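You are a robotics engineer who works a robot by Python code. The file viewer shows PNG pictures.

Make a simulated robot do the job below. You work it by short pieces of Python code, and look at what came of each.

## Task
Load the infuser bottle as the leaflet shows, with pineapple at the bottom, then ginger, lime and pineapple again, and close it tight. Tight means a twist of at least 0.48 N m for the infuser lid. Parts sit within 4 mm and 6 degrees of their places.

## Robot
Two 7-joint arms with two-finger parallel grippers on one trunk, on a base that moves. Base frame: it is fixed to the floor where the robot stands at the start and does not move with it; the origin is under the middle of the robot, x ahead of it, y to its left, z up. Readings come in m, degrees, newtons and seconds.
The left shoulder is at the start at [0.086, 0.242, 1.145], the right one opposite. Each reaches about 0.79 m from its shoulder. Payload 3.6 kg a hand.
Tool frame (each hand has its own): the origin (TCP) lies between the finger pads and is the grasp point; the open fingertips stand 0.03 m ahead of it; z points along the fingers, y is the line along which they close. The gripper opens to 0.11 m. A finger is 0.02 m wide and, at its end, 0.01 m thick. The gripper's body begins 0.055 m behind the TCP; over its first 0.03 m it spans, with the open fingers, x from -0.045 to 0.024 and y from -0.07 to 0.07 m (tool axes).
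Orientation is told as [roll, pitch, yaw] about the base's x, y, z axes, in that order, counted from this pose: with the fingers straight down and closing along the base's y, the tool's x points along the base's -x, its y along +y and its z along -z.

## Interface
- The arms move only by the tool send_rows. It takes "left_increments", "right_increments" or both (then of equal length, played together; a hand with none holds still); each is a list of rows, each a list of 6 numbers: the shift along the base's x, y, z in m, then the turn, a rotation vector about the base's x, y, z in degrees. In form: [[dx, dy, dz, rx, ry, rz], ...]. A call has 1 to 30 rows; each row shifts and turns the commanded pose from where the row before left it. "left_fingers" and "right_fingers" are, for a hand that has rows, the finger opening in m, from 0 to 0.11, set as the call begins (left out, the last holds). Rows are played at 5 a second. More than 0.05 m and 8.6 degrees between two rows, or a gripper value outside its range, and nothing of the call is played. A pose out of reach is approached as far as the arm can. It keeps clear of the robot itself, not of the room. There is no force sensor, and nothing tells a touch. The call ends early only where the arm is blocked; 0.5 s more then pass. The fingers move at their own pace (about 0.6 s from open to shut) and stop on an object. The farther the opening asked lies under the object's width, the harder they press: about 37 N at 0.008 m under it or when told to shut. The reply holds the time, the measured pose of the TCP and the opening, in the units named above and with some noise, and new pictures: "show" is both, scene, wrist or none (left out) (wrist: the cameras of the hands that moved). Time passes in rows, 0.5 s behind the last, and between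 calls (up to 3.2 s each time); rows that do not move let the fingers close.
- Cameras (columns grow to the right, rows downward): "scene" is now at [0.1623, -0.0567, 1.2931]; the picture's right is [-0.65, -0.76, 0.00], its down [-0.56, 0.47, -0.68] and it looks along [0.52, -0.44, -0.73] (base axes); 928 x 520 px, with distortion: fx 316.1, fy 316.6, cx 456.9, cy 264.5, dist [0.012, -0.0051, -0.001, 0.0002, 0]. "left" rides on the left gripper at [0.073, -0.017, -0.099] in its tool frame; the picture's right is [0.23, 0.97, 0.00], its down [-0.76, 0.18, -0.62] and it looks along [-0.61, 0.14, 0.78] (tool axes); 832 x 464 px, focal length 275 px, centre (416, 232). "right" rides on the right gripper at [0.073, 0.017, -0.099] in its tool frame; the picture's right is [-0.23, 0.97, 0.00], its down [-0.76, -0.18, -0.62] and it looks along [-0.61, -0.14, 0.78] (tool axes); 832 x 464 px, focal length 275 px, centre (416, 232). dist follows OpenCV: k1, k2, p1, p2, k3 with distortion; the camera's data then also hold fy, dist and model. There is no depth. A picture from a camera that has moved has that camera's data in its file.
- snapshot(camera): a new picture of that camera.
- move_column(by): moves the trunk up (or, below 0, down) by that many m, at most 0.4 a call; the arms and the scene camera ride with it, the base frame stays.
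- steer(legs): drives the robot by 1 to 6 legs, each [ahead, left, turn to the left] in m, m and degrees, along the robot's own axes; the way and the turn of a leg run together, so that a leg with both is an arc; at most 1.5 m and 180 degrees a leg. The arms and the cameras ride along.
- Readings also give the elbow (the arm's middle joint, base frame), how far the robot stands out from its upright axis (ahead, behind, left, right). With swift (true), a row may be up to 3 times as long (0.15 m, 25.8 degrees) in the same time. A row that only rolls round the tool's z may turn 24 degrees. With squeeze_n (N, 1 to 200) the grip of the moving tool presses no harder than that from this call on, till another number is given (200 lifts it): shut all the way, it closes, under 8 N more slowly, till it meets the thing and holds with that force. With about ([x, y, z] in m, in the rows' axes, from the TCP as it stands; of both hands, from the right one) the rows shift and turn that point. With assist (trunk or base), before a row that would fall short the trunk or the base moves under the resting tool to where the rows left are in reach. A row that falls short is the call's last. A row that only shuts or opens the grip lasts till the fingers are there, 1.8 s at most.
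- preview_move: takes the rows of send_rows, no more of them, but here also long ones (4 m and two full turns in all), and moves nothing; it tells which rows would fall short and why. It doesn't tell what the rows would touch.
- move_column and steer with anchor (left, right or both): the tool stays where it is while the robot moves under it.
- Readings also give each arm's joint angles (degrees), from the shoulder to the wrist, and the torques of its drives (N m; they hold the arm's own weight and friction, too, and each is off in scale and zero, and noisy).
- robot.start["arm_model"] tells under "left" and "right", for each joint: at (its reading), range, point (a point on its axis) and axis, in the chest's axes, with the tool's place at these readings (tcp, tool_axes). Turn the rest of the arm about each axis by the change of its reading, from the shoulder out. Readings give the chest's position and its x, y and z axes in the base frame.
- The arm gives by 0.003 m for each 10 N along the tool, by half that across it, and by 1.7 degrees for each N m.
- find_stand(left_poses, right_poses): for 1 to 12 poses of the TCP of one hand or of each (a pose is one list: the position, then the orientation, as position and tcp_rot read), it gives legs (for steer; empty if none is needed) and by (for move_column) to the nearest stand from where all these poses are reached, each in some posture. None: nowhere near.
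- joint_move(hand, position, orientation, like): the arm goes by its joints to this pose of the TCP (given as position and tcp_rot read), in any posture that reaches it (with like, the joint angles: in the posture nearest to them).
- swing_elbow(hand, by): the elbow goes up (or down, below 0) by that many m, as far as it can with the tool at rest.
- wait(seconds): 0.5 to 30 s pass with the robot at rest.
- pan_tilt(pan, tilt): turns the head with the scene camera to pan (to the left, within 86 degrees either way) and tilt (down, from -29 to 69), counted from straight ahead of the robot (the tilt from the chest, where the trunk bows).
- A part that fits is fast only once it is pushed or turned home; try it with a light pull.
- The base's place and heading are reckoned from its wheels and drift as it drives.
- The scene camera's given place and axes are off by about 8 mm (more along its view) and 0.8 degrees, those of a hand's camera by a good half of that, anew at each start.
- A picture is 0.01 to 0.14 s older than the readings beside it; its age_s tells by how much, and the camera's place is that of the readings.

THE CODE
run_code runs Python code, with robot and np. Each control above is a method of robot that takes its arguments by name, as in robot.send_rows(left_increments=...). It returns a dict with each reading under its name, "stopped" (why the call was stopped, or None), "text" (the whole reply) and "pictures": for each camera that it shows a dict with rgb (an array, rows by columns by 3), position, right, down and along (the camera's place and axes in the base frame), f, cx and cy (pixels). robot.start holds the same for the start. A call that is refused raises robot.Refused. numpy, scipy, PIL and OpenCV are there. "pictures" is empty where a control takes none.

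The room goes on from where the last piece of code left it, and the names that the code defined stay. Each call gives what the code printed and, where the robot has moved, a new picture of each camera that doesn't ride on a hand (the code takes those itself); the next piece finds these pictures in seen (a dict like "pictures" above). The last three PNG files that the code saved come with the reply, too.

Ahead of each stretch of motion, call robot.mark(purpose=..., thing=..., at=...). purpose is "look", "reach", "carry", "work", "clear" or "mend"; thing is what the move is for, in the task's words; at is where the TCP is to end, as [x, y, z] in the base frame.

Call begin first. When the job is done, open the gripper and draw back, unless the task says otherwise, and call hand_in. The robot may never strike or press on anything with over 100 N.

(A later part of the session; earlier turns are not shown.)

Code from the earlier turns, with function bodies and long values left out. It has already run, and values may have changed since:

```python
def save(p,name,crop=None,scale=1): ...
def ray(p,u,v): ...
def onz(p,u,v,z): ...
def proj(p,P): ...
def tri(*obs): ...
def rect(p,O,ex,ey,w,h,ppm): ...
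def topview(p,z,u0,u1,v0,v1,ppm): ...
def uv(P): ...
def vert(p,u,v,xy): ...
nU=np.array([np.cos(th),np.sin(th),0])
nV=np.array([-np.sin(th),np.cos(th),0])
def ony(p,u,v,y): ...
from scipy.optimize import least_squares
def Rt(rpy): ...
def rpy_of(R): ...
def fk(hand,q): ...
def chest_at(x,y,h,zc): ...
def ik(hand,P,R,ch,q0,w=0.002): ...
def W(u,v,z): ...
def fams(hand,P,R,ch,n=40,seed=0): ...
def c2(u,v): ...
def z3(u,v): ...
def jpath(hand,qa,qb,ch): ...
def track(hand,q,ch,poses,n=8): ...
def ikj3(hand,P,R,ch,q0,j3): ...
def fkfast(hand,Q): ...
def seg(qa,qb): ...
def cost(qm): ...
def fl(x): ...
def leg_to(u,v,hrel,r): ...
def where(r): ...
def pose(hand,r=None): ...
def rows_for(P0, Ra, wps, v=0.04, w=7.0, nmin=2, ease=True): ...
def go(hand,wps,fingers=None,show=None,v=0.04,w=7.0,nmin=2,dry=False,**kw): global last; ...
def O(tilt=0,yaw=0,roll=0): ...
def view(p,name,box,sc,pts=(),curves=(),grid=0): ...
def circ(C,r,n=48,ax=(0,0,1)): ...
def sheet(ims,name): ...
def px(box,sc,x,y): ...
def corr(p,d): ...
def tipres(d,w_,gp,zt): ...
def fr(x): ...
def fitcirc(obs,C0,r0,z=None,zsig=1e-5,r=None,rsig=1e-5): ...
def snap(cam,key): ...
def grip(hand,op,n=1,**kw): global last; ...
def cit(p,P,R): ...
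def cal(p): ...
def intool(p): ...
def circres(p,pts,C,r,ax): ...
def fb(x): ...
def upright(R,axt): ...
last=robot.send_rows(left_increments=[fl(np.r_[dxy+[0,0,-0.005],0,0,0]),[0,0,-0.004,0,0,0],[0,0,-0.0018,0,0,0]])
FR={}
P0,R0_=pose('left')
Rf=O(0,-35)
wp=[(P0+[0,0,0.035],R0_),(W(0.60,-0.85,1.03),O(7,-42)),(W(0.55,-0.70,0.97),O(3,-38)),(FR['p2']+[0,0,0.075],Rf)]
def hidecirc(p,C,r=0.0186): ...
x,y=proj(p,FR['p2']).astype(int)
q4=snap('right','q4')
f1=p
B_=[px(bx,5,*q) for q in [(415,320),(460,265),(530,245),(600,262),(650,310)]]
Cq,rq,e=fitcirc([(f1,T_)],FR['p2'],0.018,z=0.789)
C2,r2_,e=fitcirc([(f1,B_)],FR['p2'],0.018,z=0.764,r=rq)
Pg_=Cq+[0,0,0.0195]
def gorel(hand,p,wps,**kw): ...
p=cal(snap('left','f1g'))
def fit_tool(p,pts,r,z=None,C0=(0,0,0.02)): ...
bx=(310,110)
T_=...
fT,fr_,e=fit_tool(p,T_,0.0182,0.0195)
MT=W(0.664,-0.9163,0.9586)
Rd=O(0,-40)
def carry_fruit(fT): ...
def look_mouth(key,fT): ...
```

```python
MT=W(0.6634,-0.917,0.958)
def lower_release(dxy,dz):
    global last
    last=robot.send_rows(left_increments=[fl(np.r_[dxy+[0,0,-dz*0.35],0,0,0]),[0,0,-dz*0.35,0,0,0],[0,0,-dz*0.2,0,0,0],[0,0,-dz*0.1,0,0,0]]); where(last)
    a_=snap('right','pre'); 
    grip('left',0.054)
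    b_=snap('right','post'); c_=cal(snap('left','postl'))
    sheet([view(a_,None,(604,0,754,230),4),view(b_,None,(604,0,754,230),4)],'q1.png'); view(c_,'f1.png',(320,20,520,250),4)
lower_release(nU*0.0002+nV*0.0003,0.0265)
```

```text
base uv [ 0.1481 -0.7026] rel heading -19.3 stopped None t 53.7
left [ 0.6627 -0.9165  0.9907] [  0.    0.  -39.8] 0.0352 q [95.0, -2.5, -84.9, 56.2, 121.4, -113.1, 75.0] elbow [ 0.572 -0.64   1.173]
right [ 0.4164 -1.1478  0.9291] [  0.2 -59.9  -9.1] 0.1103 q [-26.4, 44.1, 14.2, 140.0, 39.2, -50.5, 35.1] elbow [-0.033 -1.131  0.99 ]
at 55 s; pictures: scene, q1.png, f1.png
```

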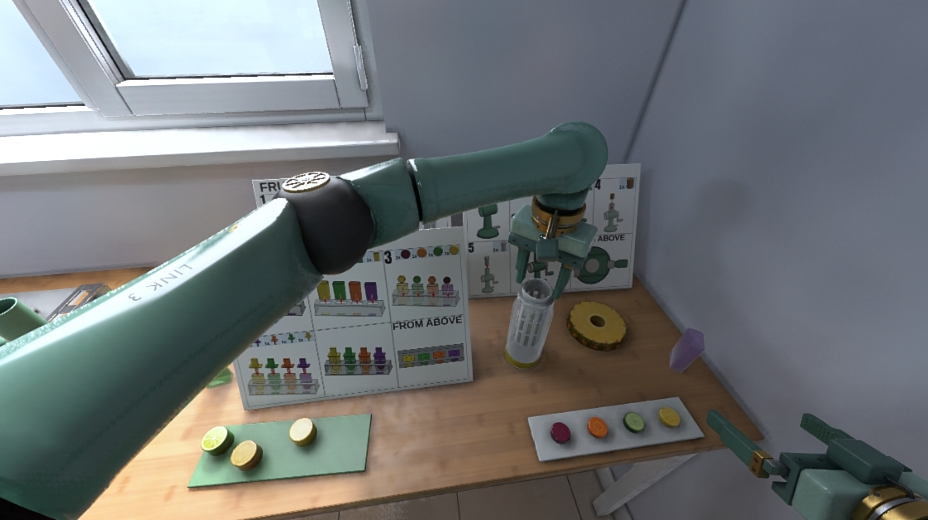

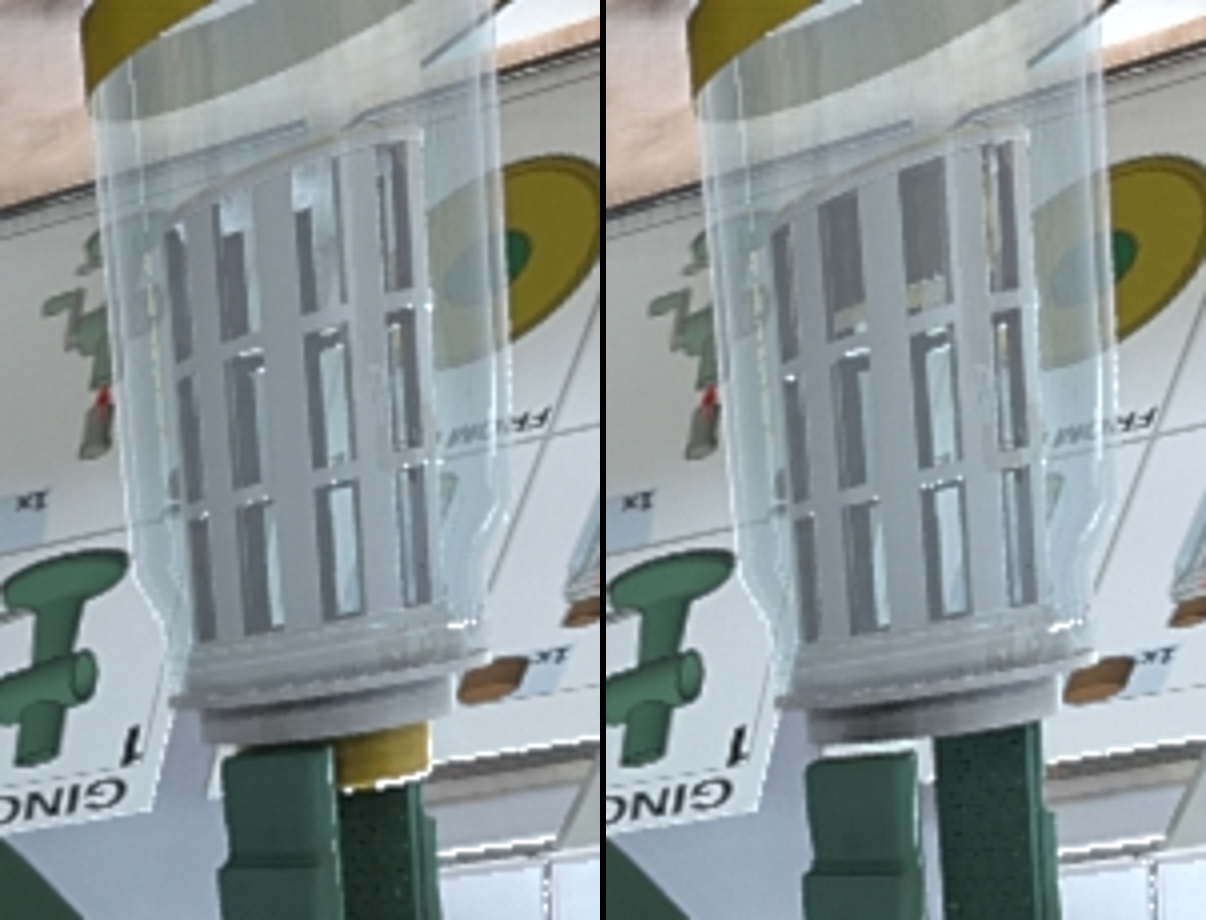

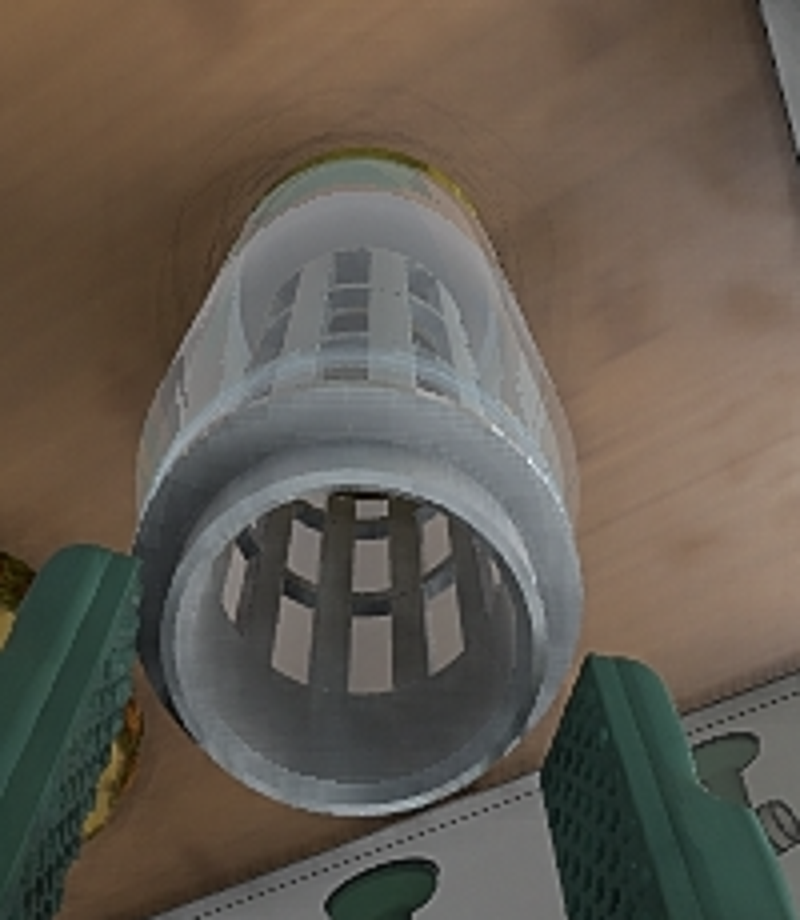

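```python
FR.update(ginger=W(0.5255,-0.4252,0.789),lime=W(0.553,-0.370,0.789),p1=W(0.5508,-0.5055,0.789))
def to_fruit(n,dry=False):
    P0,R0_=pose('left'); C=FR[n]; c_=uv(C)
    wp=[(P0+[0,0,0.02]-nU*0.003,R0_),(W(0.615,-0.85,1.02),O(0,-39)),(W(0.57,-0.66,0.95),O(0,-37)),(W(c_[0]+0.012,c_[1]-0.06,0.885),Rf),(C+[0,0,0.075],Rf)]
    if dry: return go('left',wp,dry=True)
    go('left',wp,fingers=0.054); where(last)
    p=cal(snap('left','a_'+n))
    x,y=[int(t) for t in proj(p,C)]; bx=(x-80,y-85,x+80,y+65); print(bx)
    view(p,'f1.png',bx,6,curves=hidecirc(p,C,0.0184)); return p,bx
robot.mark(purpose="reach",thing="ginger piece",at=fl(FR['ginger']+[0,0,0.0195]))
to_fruit('ginger',True)
pa,bxa=to_fruit('ginger')
```

```text
16 every row is in reach
base uv [ 0.1481 -0.7026] rel heading -19.3 stopped None t 58.4
left [ 0.5263 -0.4244  0.8651] [ -0.4  -0.1 -34.9] 0.0542 q [66.9, 96.1, -92.2, 136.8, 88.2, -76.8, 51.8] elbow [ 0.394 -0.203  1.186]
right [ 0.4164 -1.1476  0.9291] [  0.2 -59.9  -9.1] 0.1103 q [-26.5, 44.2, 14.6, 140.4, 39.5, -50.8, 35.3] elbow [-0.034 -1.133  0.994]
(328, 66, 488, 216)
at 58 s; pictures: scene, f1.png
```

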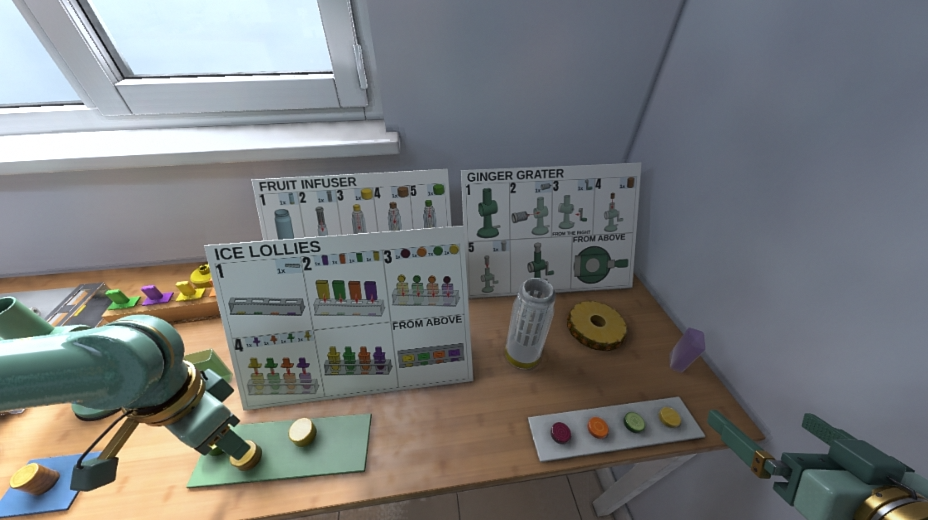

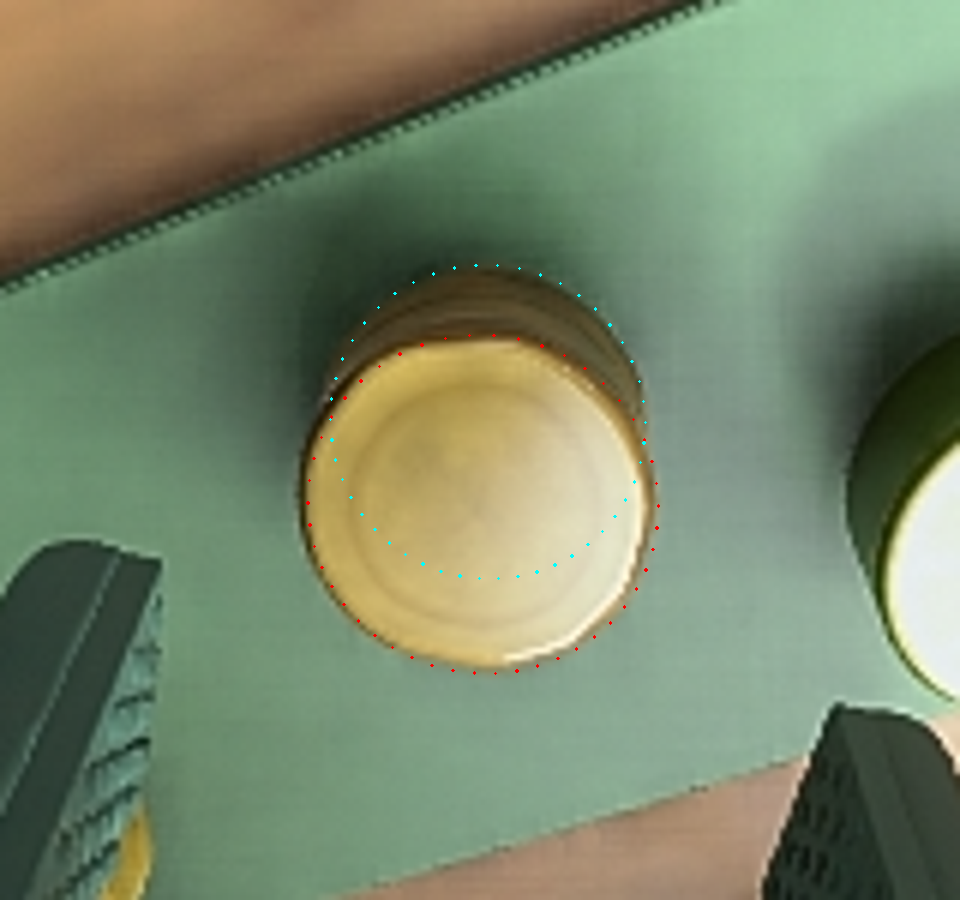

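```python
def pick_fruit(n,p,bx,pts):
    Cq,rq,e=fitcirc([(p,[px(bx,6,*q) for q in pts])],FR[n],0.018,z=0.789); print(uv(Cq),rq,e); FR[n]=Cq
    Pg_=Cq+[0,0,0.0195]
    gorel('left',p,[(Pg_+[0,0,0.022],Rf),(Pg_,Rf)],v=0.022); where(last)
    op=grip('left',0.032); print('opening',op); return op
def carry_fruit(fT):
    P0,R0_=pose('left'); Pa=MT+[0,0,0.025+0.012]-Rd@fT; u0=uv(P0)
    wp=[(P0+[0,0,0.045],R0_),(W(u0[0]+0.015,u0[1]-0.06,0.885),Rf),(W(0.57,-0.66,0.95),O(0,-37)),(W(0.625,-0.865,1.03),Rd),(Pa+[0,0,0.008]-nU*0.004+nV*0.005,Rd),(Pa,Rd)]
    go('left',wp); where(last)
op=pick_fruit('ginger',pa,bxa,[(298,495),(325,400),(390,350),(480,333),(560,355),(625,415),(656,500),(635,585),(570,648),(485,672),(390,650),(325,585)])
if 0.033<op<0.04:
    robot.mark(purpose="carry",thing="ginger piece",at=fl(MT+[0,0,0.0315]))
    carry_fruit(np.array([0.0007,0.0003,0.02])); pm=look_mouth('m2',fT)
```

```text
[ 0.525  -0.4258  0.789 ] 0.018610012843908535 0.7273798617254227
base uv [ 0.1481 -0.7026] rel heading -19.3 stopped None t 59.5
left [ 0.5243 -0.4261  0.8082] [  0.3   0.1 -34.9] 0.0542 q [60.9, 89.4, -96.9, 130.7, 75.6, -68.6, 54.2] elbow [ 0.418 -0.214  1.163]
right [ 0.4164 -1.1476  0.9292] [  0.2 -59.9  -9.1] 0.1103 q [-26.5, 44.2, 14.6, 140.4, 39.5, -50.8, 35.3] elbow [-0.034 -1.133  0.994]
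opening 0.0369
base uv [ 0.1481 -0.7026] rel heading -19.3 stopped None t 65.0
left [ 0.663  -0.9195  1.0146] [  0.2  -0.1 -40.1] 0.0369 q [97.2, -3.0, -83.0, 56.0, 124.0, -117.0, 77.1] elbow [ 0.574 -0.647  1.184]
right [ 0.4164 -1.1479  0.9291] [  0.2 -59.9  -9.2] 0.1103 q [-26.5, 44.2, 14.6, 140.4, 39.5, -50.8, 35.3] elbow [-0.034 -1.133  0.994]
fruit top [ 0.6628 -0.9184  0.9947]
at 65 s; pictures: scene, q1.png, f1.png
```

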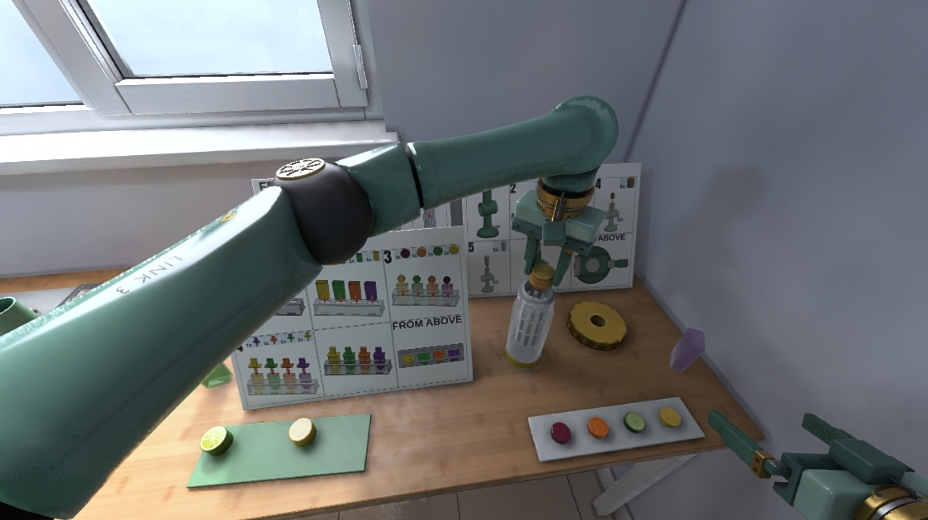

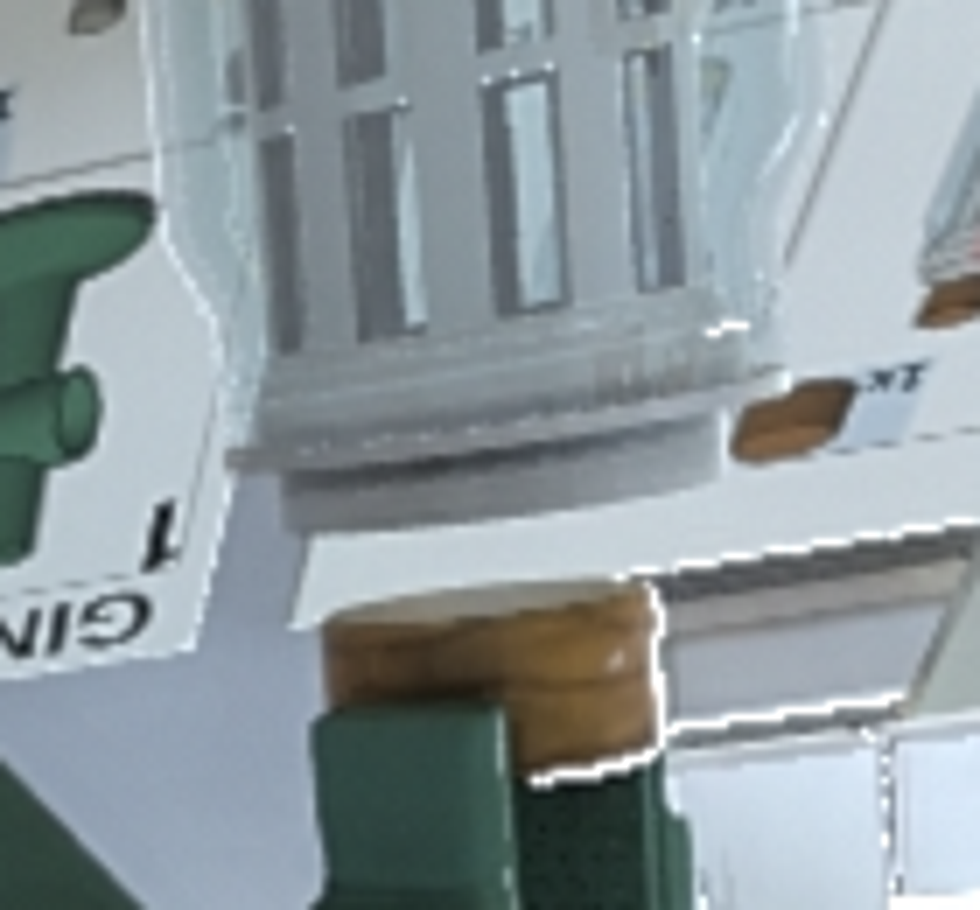

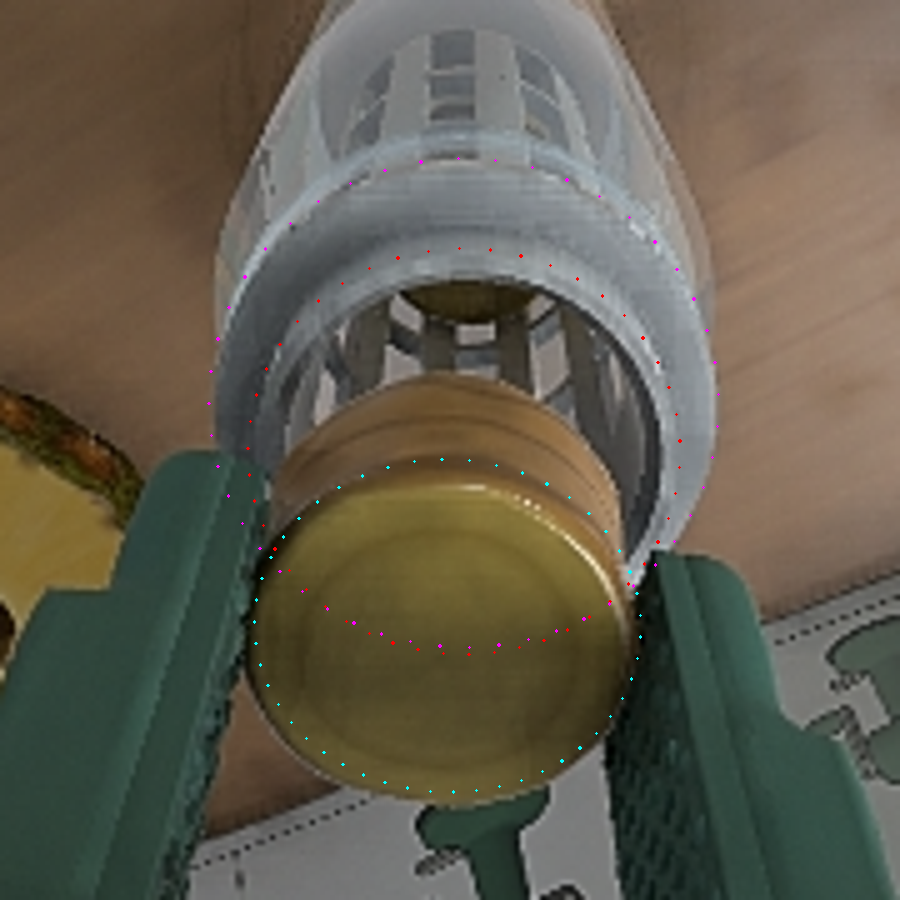

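```python
lower_release(nU*-0.0003+nV*0.0024,0.026)
```

```text
base uv [ 0.1481 -0.7026] rel heading -19.3 stopped None t 66.0
left [ 0.6637 -0.9165  0.9907] [  0.2  -0.1 -40. ] 0.0369 q [94.3, -2.5, -83.6, 56.6, 120.4, -114.2, 75.6] elbow [ 0.574 -0.642  1.166]
right [ 0.4163 -1.1479  0.9291] [  0.2 -59.9  -9.1] 0.1103 q [-26.5, 44.2, 14.6, 140.4, 39.5, -50.8, 35.3] elbow [-0.034 -1.133  0.994]
at 67 s; pictures: scene, q1.png, f1.png
```

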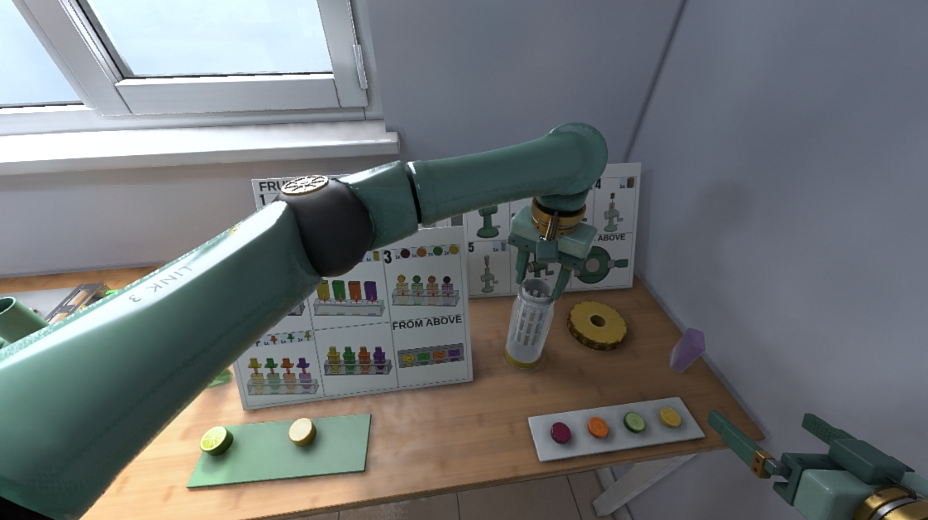

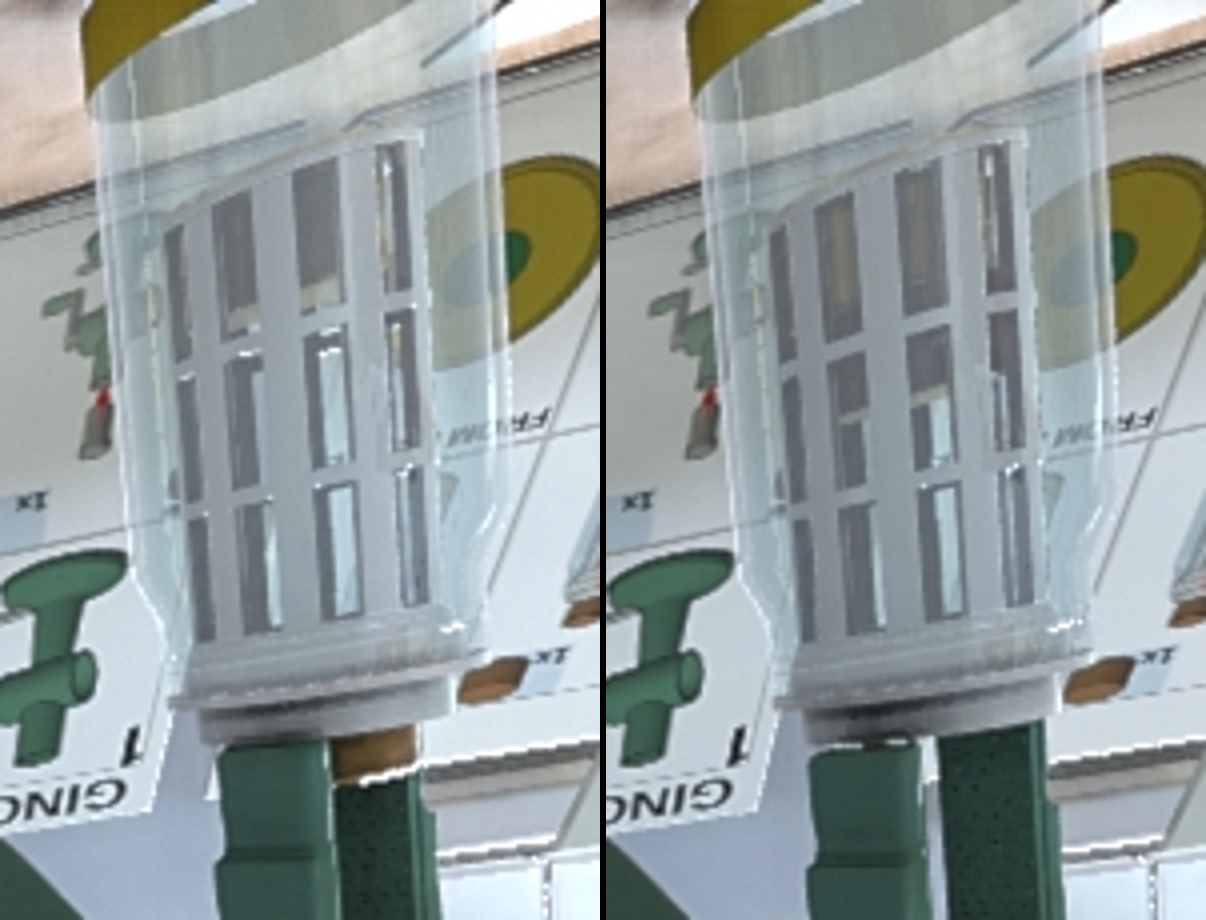

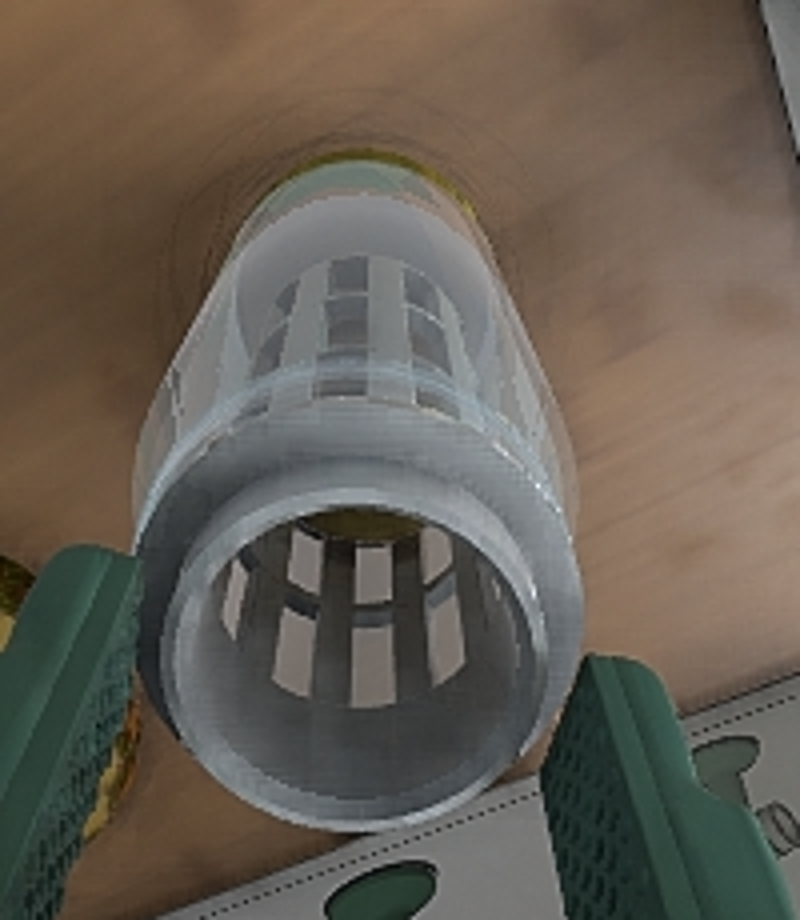

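```python
robot.mark(purpose="reach",thing="lime piece",at=fl(FR['lime']+[0,0,0.0195]))
to_fruit('lime',True)
pa,bxa=to_fruit('lime')
```

```text
17 every row is in reach
base uv [ 0.1481 -0.7026] rel heading -19.3 stopped None t 71.5
left [ 0.5542 -0.3709  0.8643] [ -0.3   0.1 -35.1] 0.0539 q [66.5, 100.5, -91.1, 127.4, 93.8, -71.9, 35.0] elbow [ 0.373 -0.194  1.199]
right [ 0.4164 -1.1476  0.9292] [  0.2 -59.9  -9.1] 0.1103 q [-26.5, 44.1, 14.4, 140.2, 39.4, -50.6, 35.2] elbow [-0.034 -1.132  0.99 ]
(329, 66, 489, 216)
at 72 s; pictures: scene, f1.png
```

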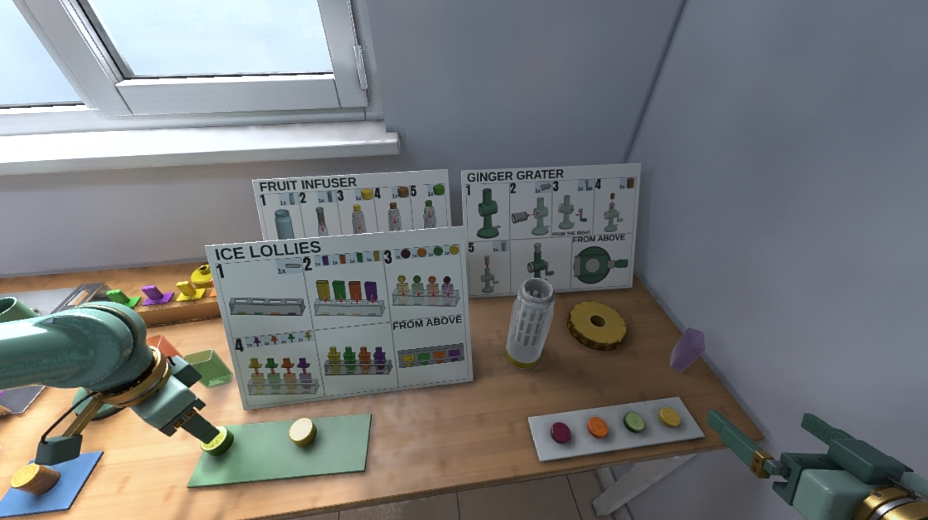

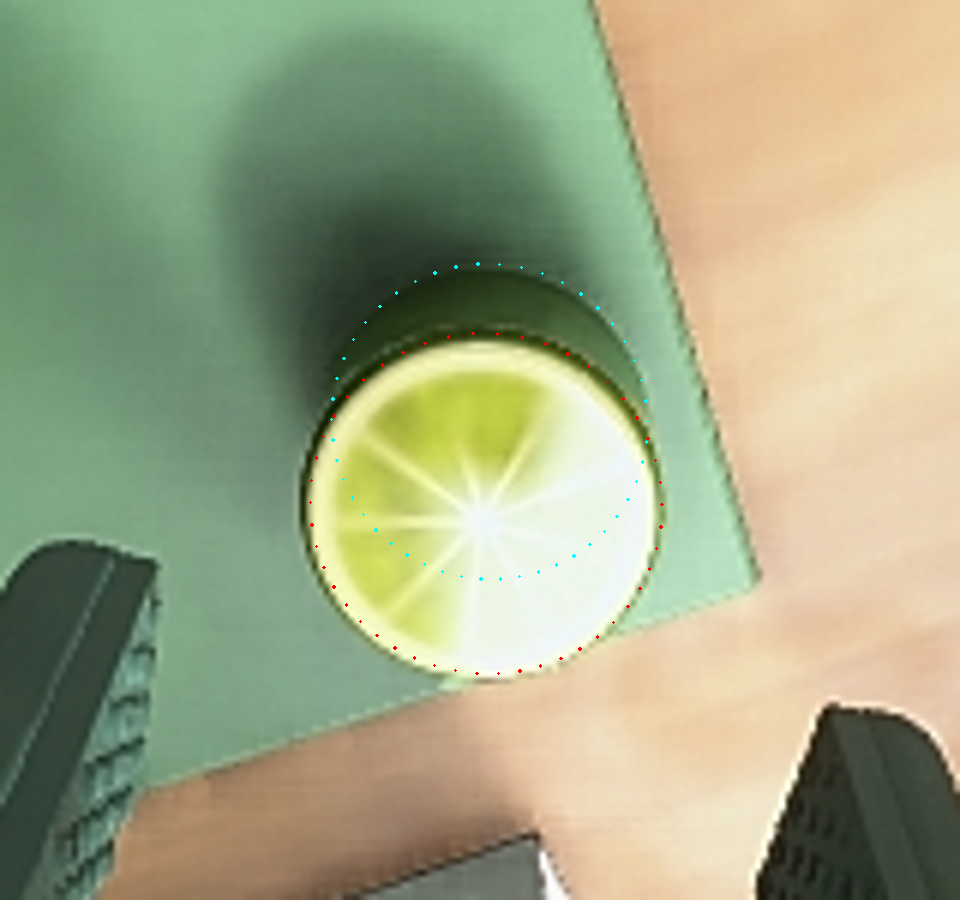

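```python
op=pick_fruit('lime',pa,bxa,[(300,500),(320,415),(385,355),(480,328),(570,348),(635,410),(665,510),(645,595),(580,658),(490,683),(390,658),(325,590)])
if 0.033<op<0.04:
    robot.mark(purpose="carry",thing="lime piece",at=fl(MT+[0,0,0.0315]))
    carry_fruit(np.array([0.0,0.0,0.02])); pm=look_mouth('m3',np.array([0.0,0.0,0.02]))
```

```text
[ 0.5531 -0.3704  0.789 ] 0.019246651967141228 0.442540942119226
base uv [ 0.1481 -0.7026] rel heading -19.3 stopped None t 72.8
left [ 0.5535 -0.3699  0.8082] [  0.4  -0.1 -34.9] 0.0539 q [61.7, 94.4, -96.2, 121.8, 82.7, -62.1, 36.5] elbow [ 0.399 -0.206  1.181]
right [ 0.4163 -1.1477  0.9292] [  0.2 -59.9  -9.1] 0.1103 q [-26.5, 44.2, 14.4, 140.2, 39.4, -50.6, 35.2] elbow [-0.034 -1.132  0.99 ]
opening 0.0352
base uv [ 0.1481 -0.7026] rel heading -19.3 stopped None t 78.1
left [ 0.6633 -0.9164  1.0151] [ -0.2   0.1 -39.9] 0.0352 q [97.0, -2.5, -82.8, 56.4, 124.2, -116.9, 77.1] elbow [ 0.574 -0.642  1.184]
right [ 0.4164 -1.1479  0.929 ] [  0.2 -59.9  -9.1] 0.1103 q [-26.5, 44.2, 14.5, 140.3, 39.5, -50.7, 35.3] elbow [-0.033 -1.133  0.99 ]
fruit top [ 0.6635 -0.9168  0.9951]
at 78 s; pictures: scene, q1.png, f1.png
```

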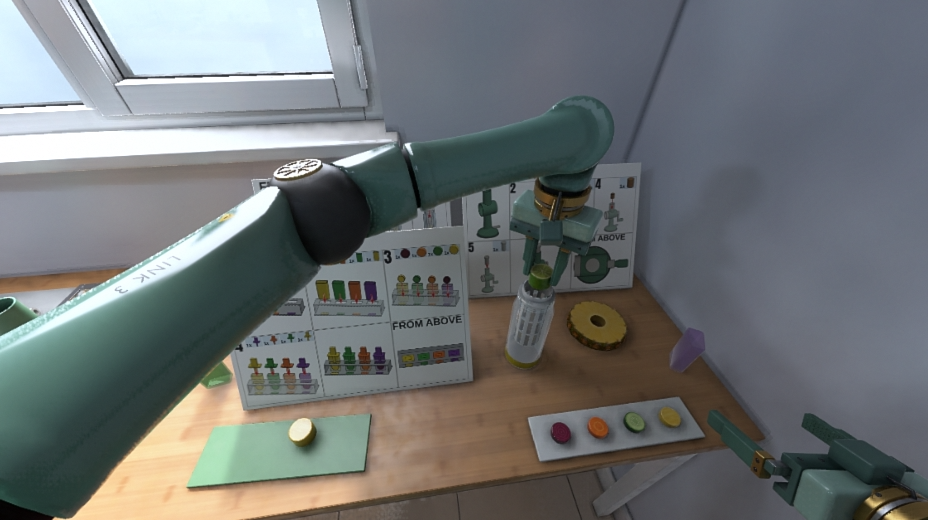

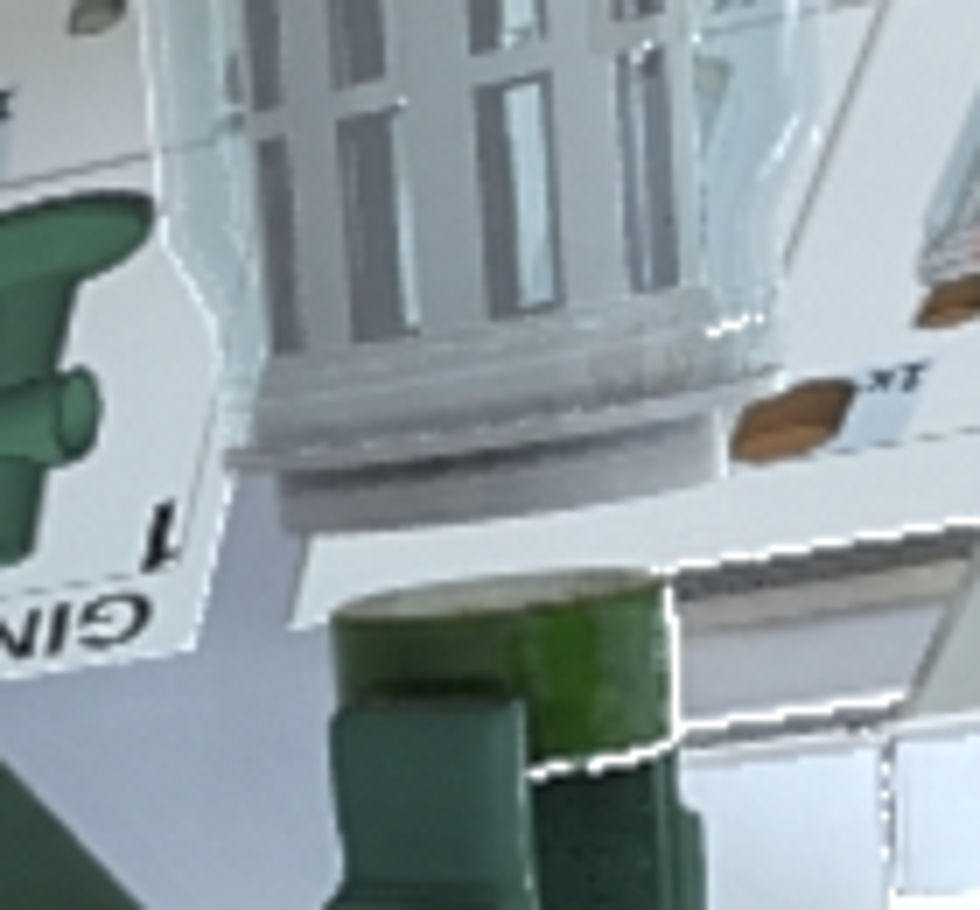

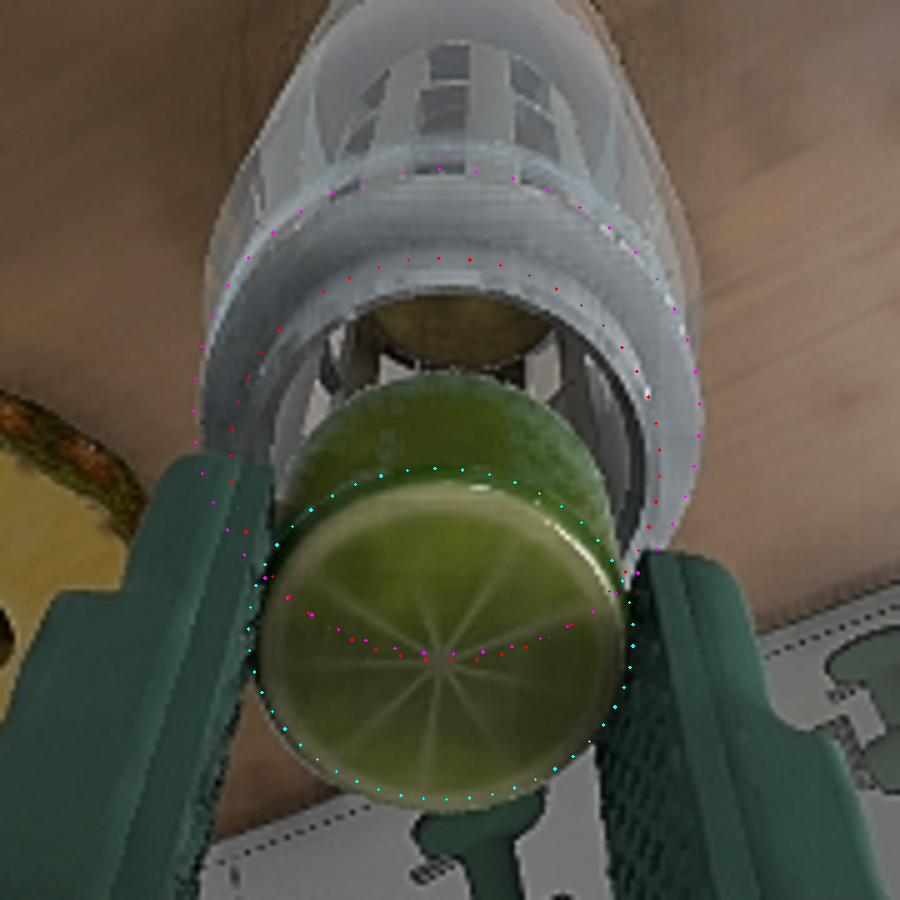

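```python
lower_release(nU*0.0003+nV*0.0007,0.0245)
```

```text
base uv [ 0.1481 -0.7026] rel heading -19.3 stopped None t 79.2
left [ 0.6623 -0.9155  0.9905] [ -0.2   0.1 -39.9] 0.0352 q [94.3, -2.1, -83.3, 57.0, 120.8, -114.3, 75.7] elbow [ 0.576 -0.639  1.167]
right [ 0.4164 -1.1479  0.929 ] [  0.2 -59.9  -9.1] 0.1103 q [-26.5, 44.2, 14.5, 140.3, 39.5, -50.7, 35.3] elbow [-0.033 -1.133  0.99 ]
at 80 s; pictures: scene, q1.png, f1.png
```

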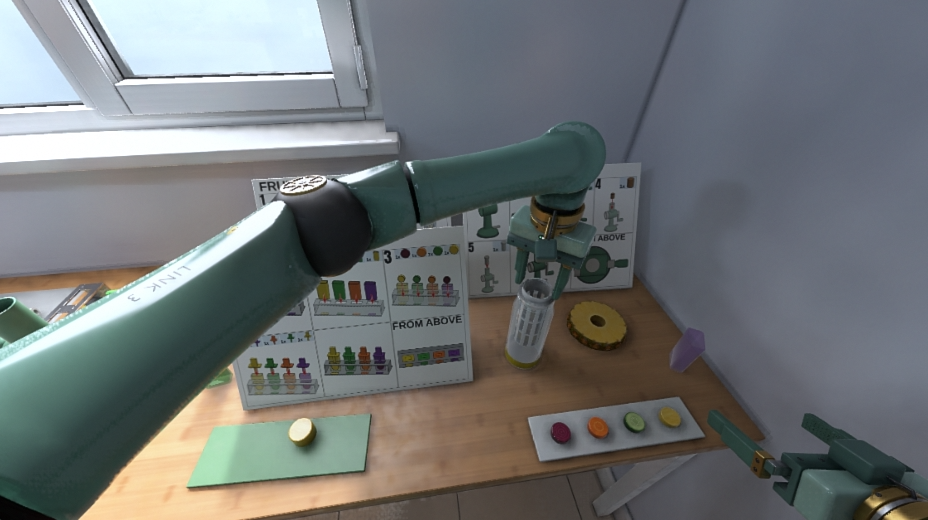

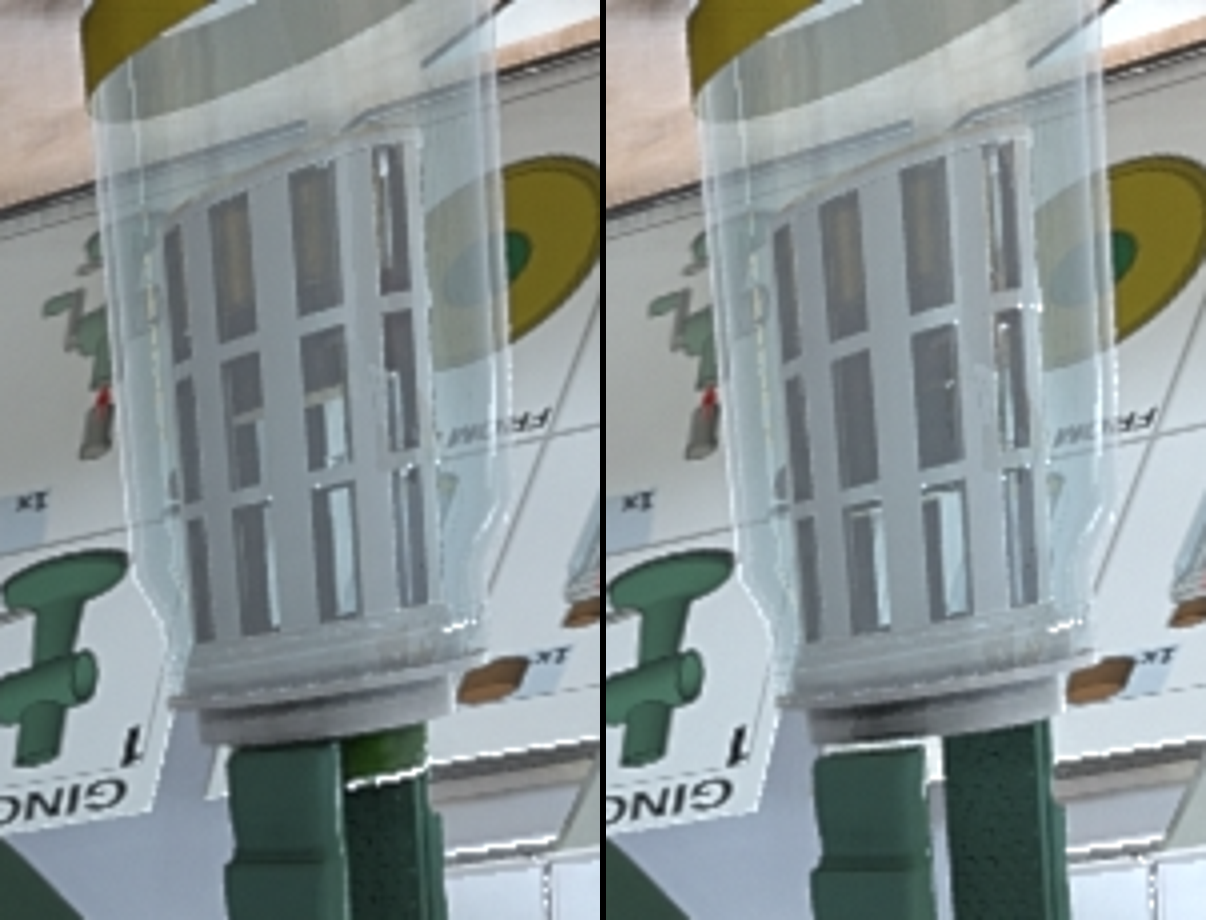

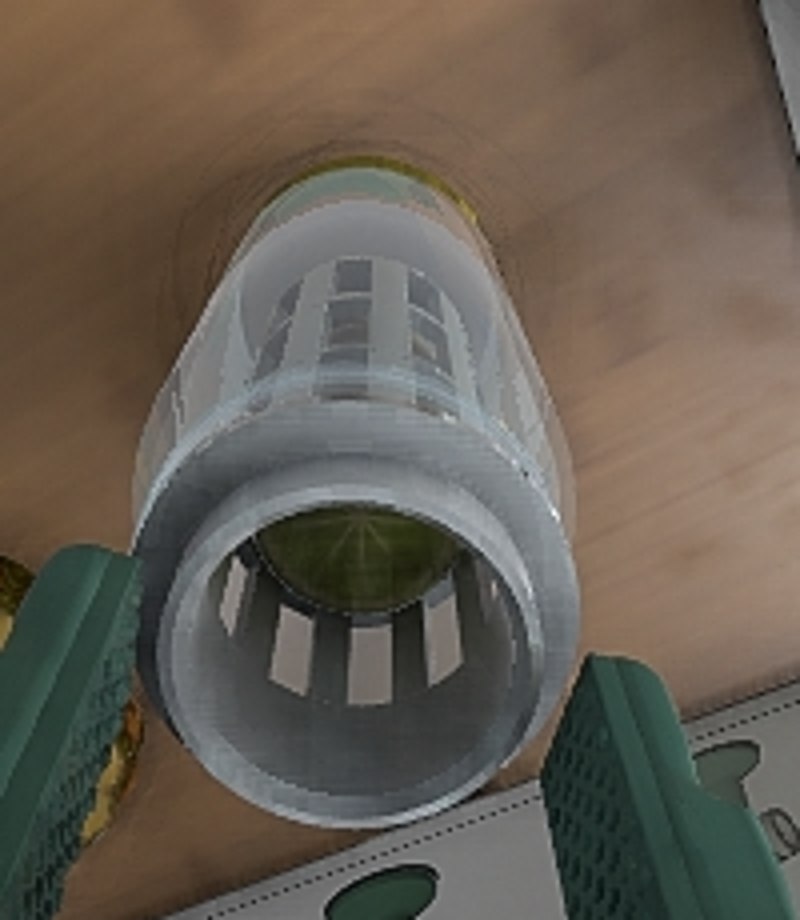

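```python
robot.mark(purpose="reach",thing="second pineapple piece",at=fl(FR['p1']+[0,0,0.0195]))
pa,bxa=to_fruit('p1')
```

```text
base uv [ 0.1481 -0.7026] rel heading -19.3 stopped None t 83.5
left [ 0.5509 -0.5032  0.8647] [  0.2  -0.2 -35. ] 0.0542 q [67.6, 79.0, -87.5, 134.5, 91.7, -89.0, 69.1] elbow [ 0.464 -0.24   1.141]
right [ 0.4163 -1.1477  0.9292] [  0.2 -59.9  -9.1] 0.1103 q [-26.5, 44.2, 14.4, 140.2, 39.4, -50.6, 35.2] elbow [-0.033 -1.133  0.989]
(325, 68, 485, 218)
at 83 s; pictures: scene, f1.png
```

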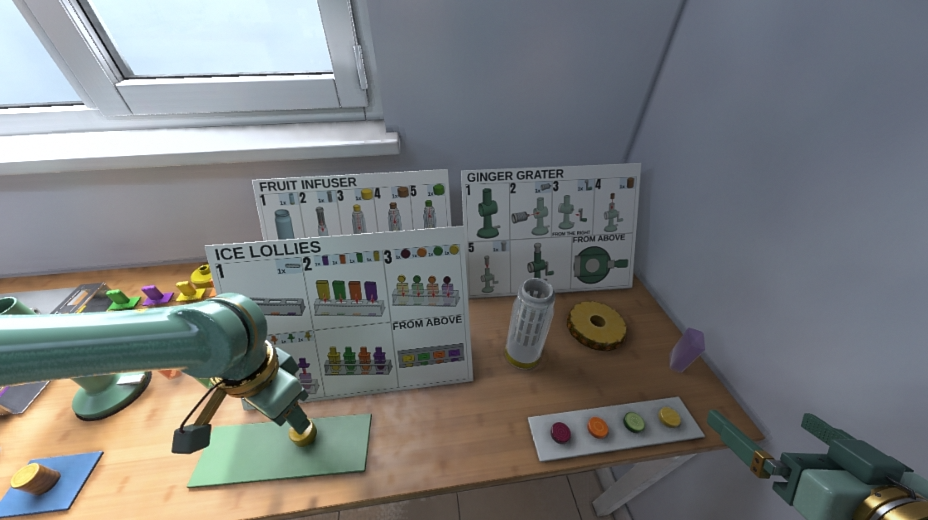

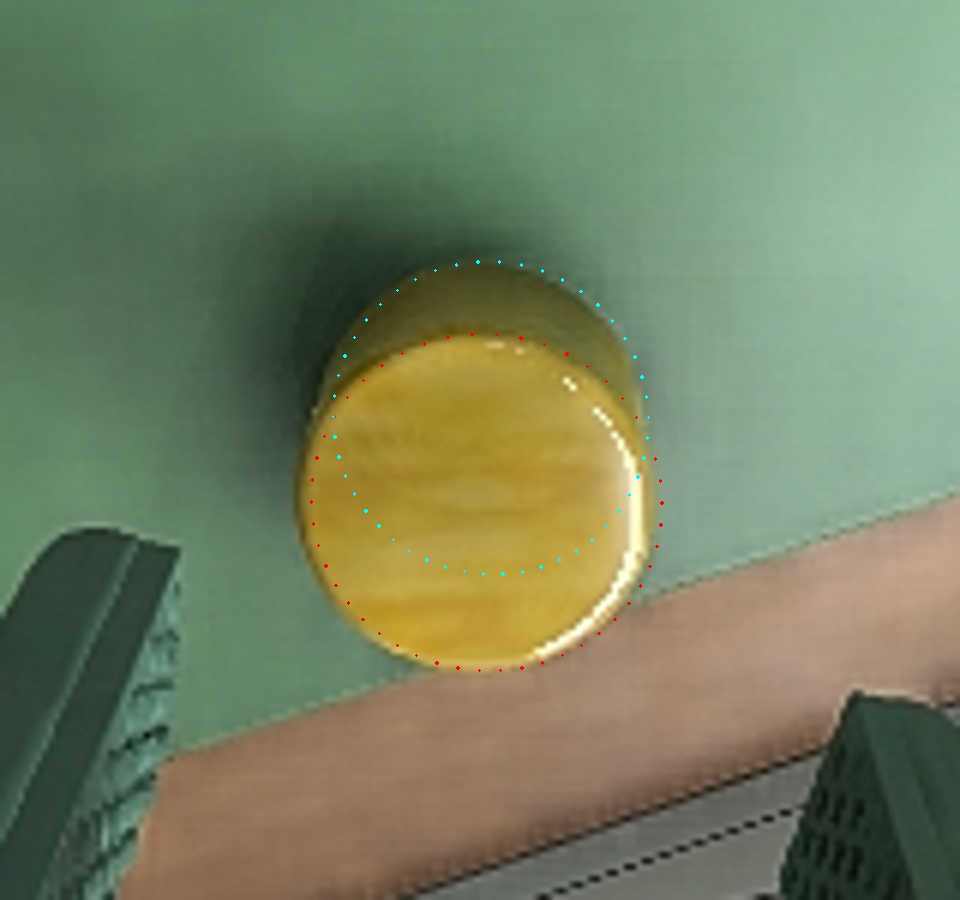

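```python
op=pick_fruit('p1',pa,bxa,[(295,495),(315,410),(380,352),(475,328),(565,348),(630,410),(656,500),(637,585),(575,648),(480,673),(385,650),(320,583)])
if 0.033<op<0.04:
    robot.mark(purpose="carry",thing="second pineapple piece",at=fl(MT+[0,0,0.0315]))
    carry_fruit(np.array([0.0,0.0,0.02])); pm=look_mouth('m4',np.array([0.0,0.0,0.02]))
```

```text
[ 0.5502 -0.5065  0.789 ] 0.019010761920269275 0.45758310812664826
base uv [ 0.1481 -0.7026] rel heading -19.3 stopped None t 84.6
left [ 0.5485 -0.5068  0.8087] [ -0.1   0.1 -35. ] 0.0542 q [60.9, 74.1, -90.1, 127.9, 81.7, -81.6, 67.3] elbow [ 0.478 -0.255  1.117]
right [ 0.4164 -1.1476  0.9292] [  0.2 -59.9  -9.1] 0.1103 q [-26.5, 44.2, 14.4, 140.2, 39.4, -50.7, 35.3] elbow [-0.033 -1.133  0.989]
opening 0.0348
base uv [ 0.1481 -0.7025] rel heading -19.3 stopped None t 88.5
left [ 0.6595 -0.9171  1.0151] [ -0.1   0.  -40.1] 0.0348 q [97.3, -2.6, -83.5, 56.7, 124.7, -116.6, 77.2] elbow [ 0.574 -0.643  1.182]
right [ 0.4165 -1.1478  0.9291] [  0.2 -59.9  -9.1] 0.1103 q [-26.5, 44.1, 14.4, 140.3, 39.4, -50.7, 35.3] elbow [-0.035 -1.13   0.988]
fruit top [ 0.6607 -0.9169  0.9948]
at 89 s; pictures: scene, q1.png, f1.png
```

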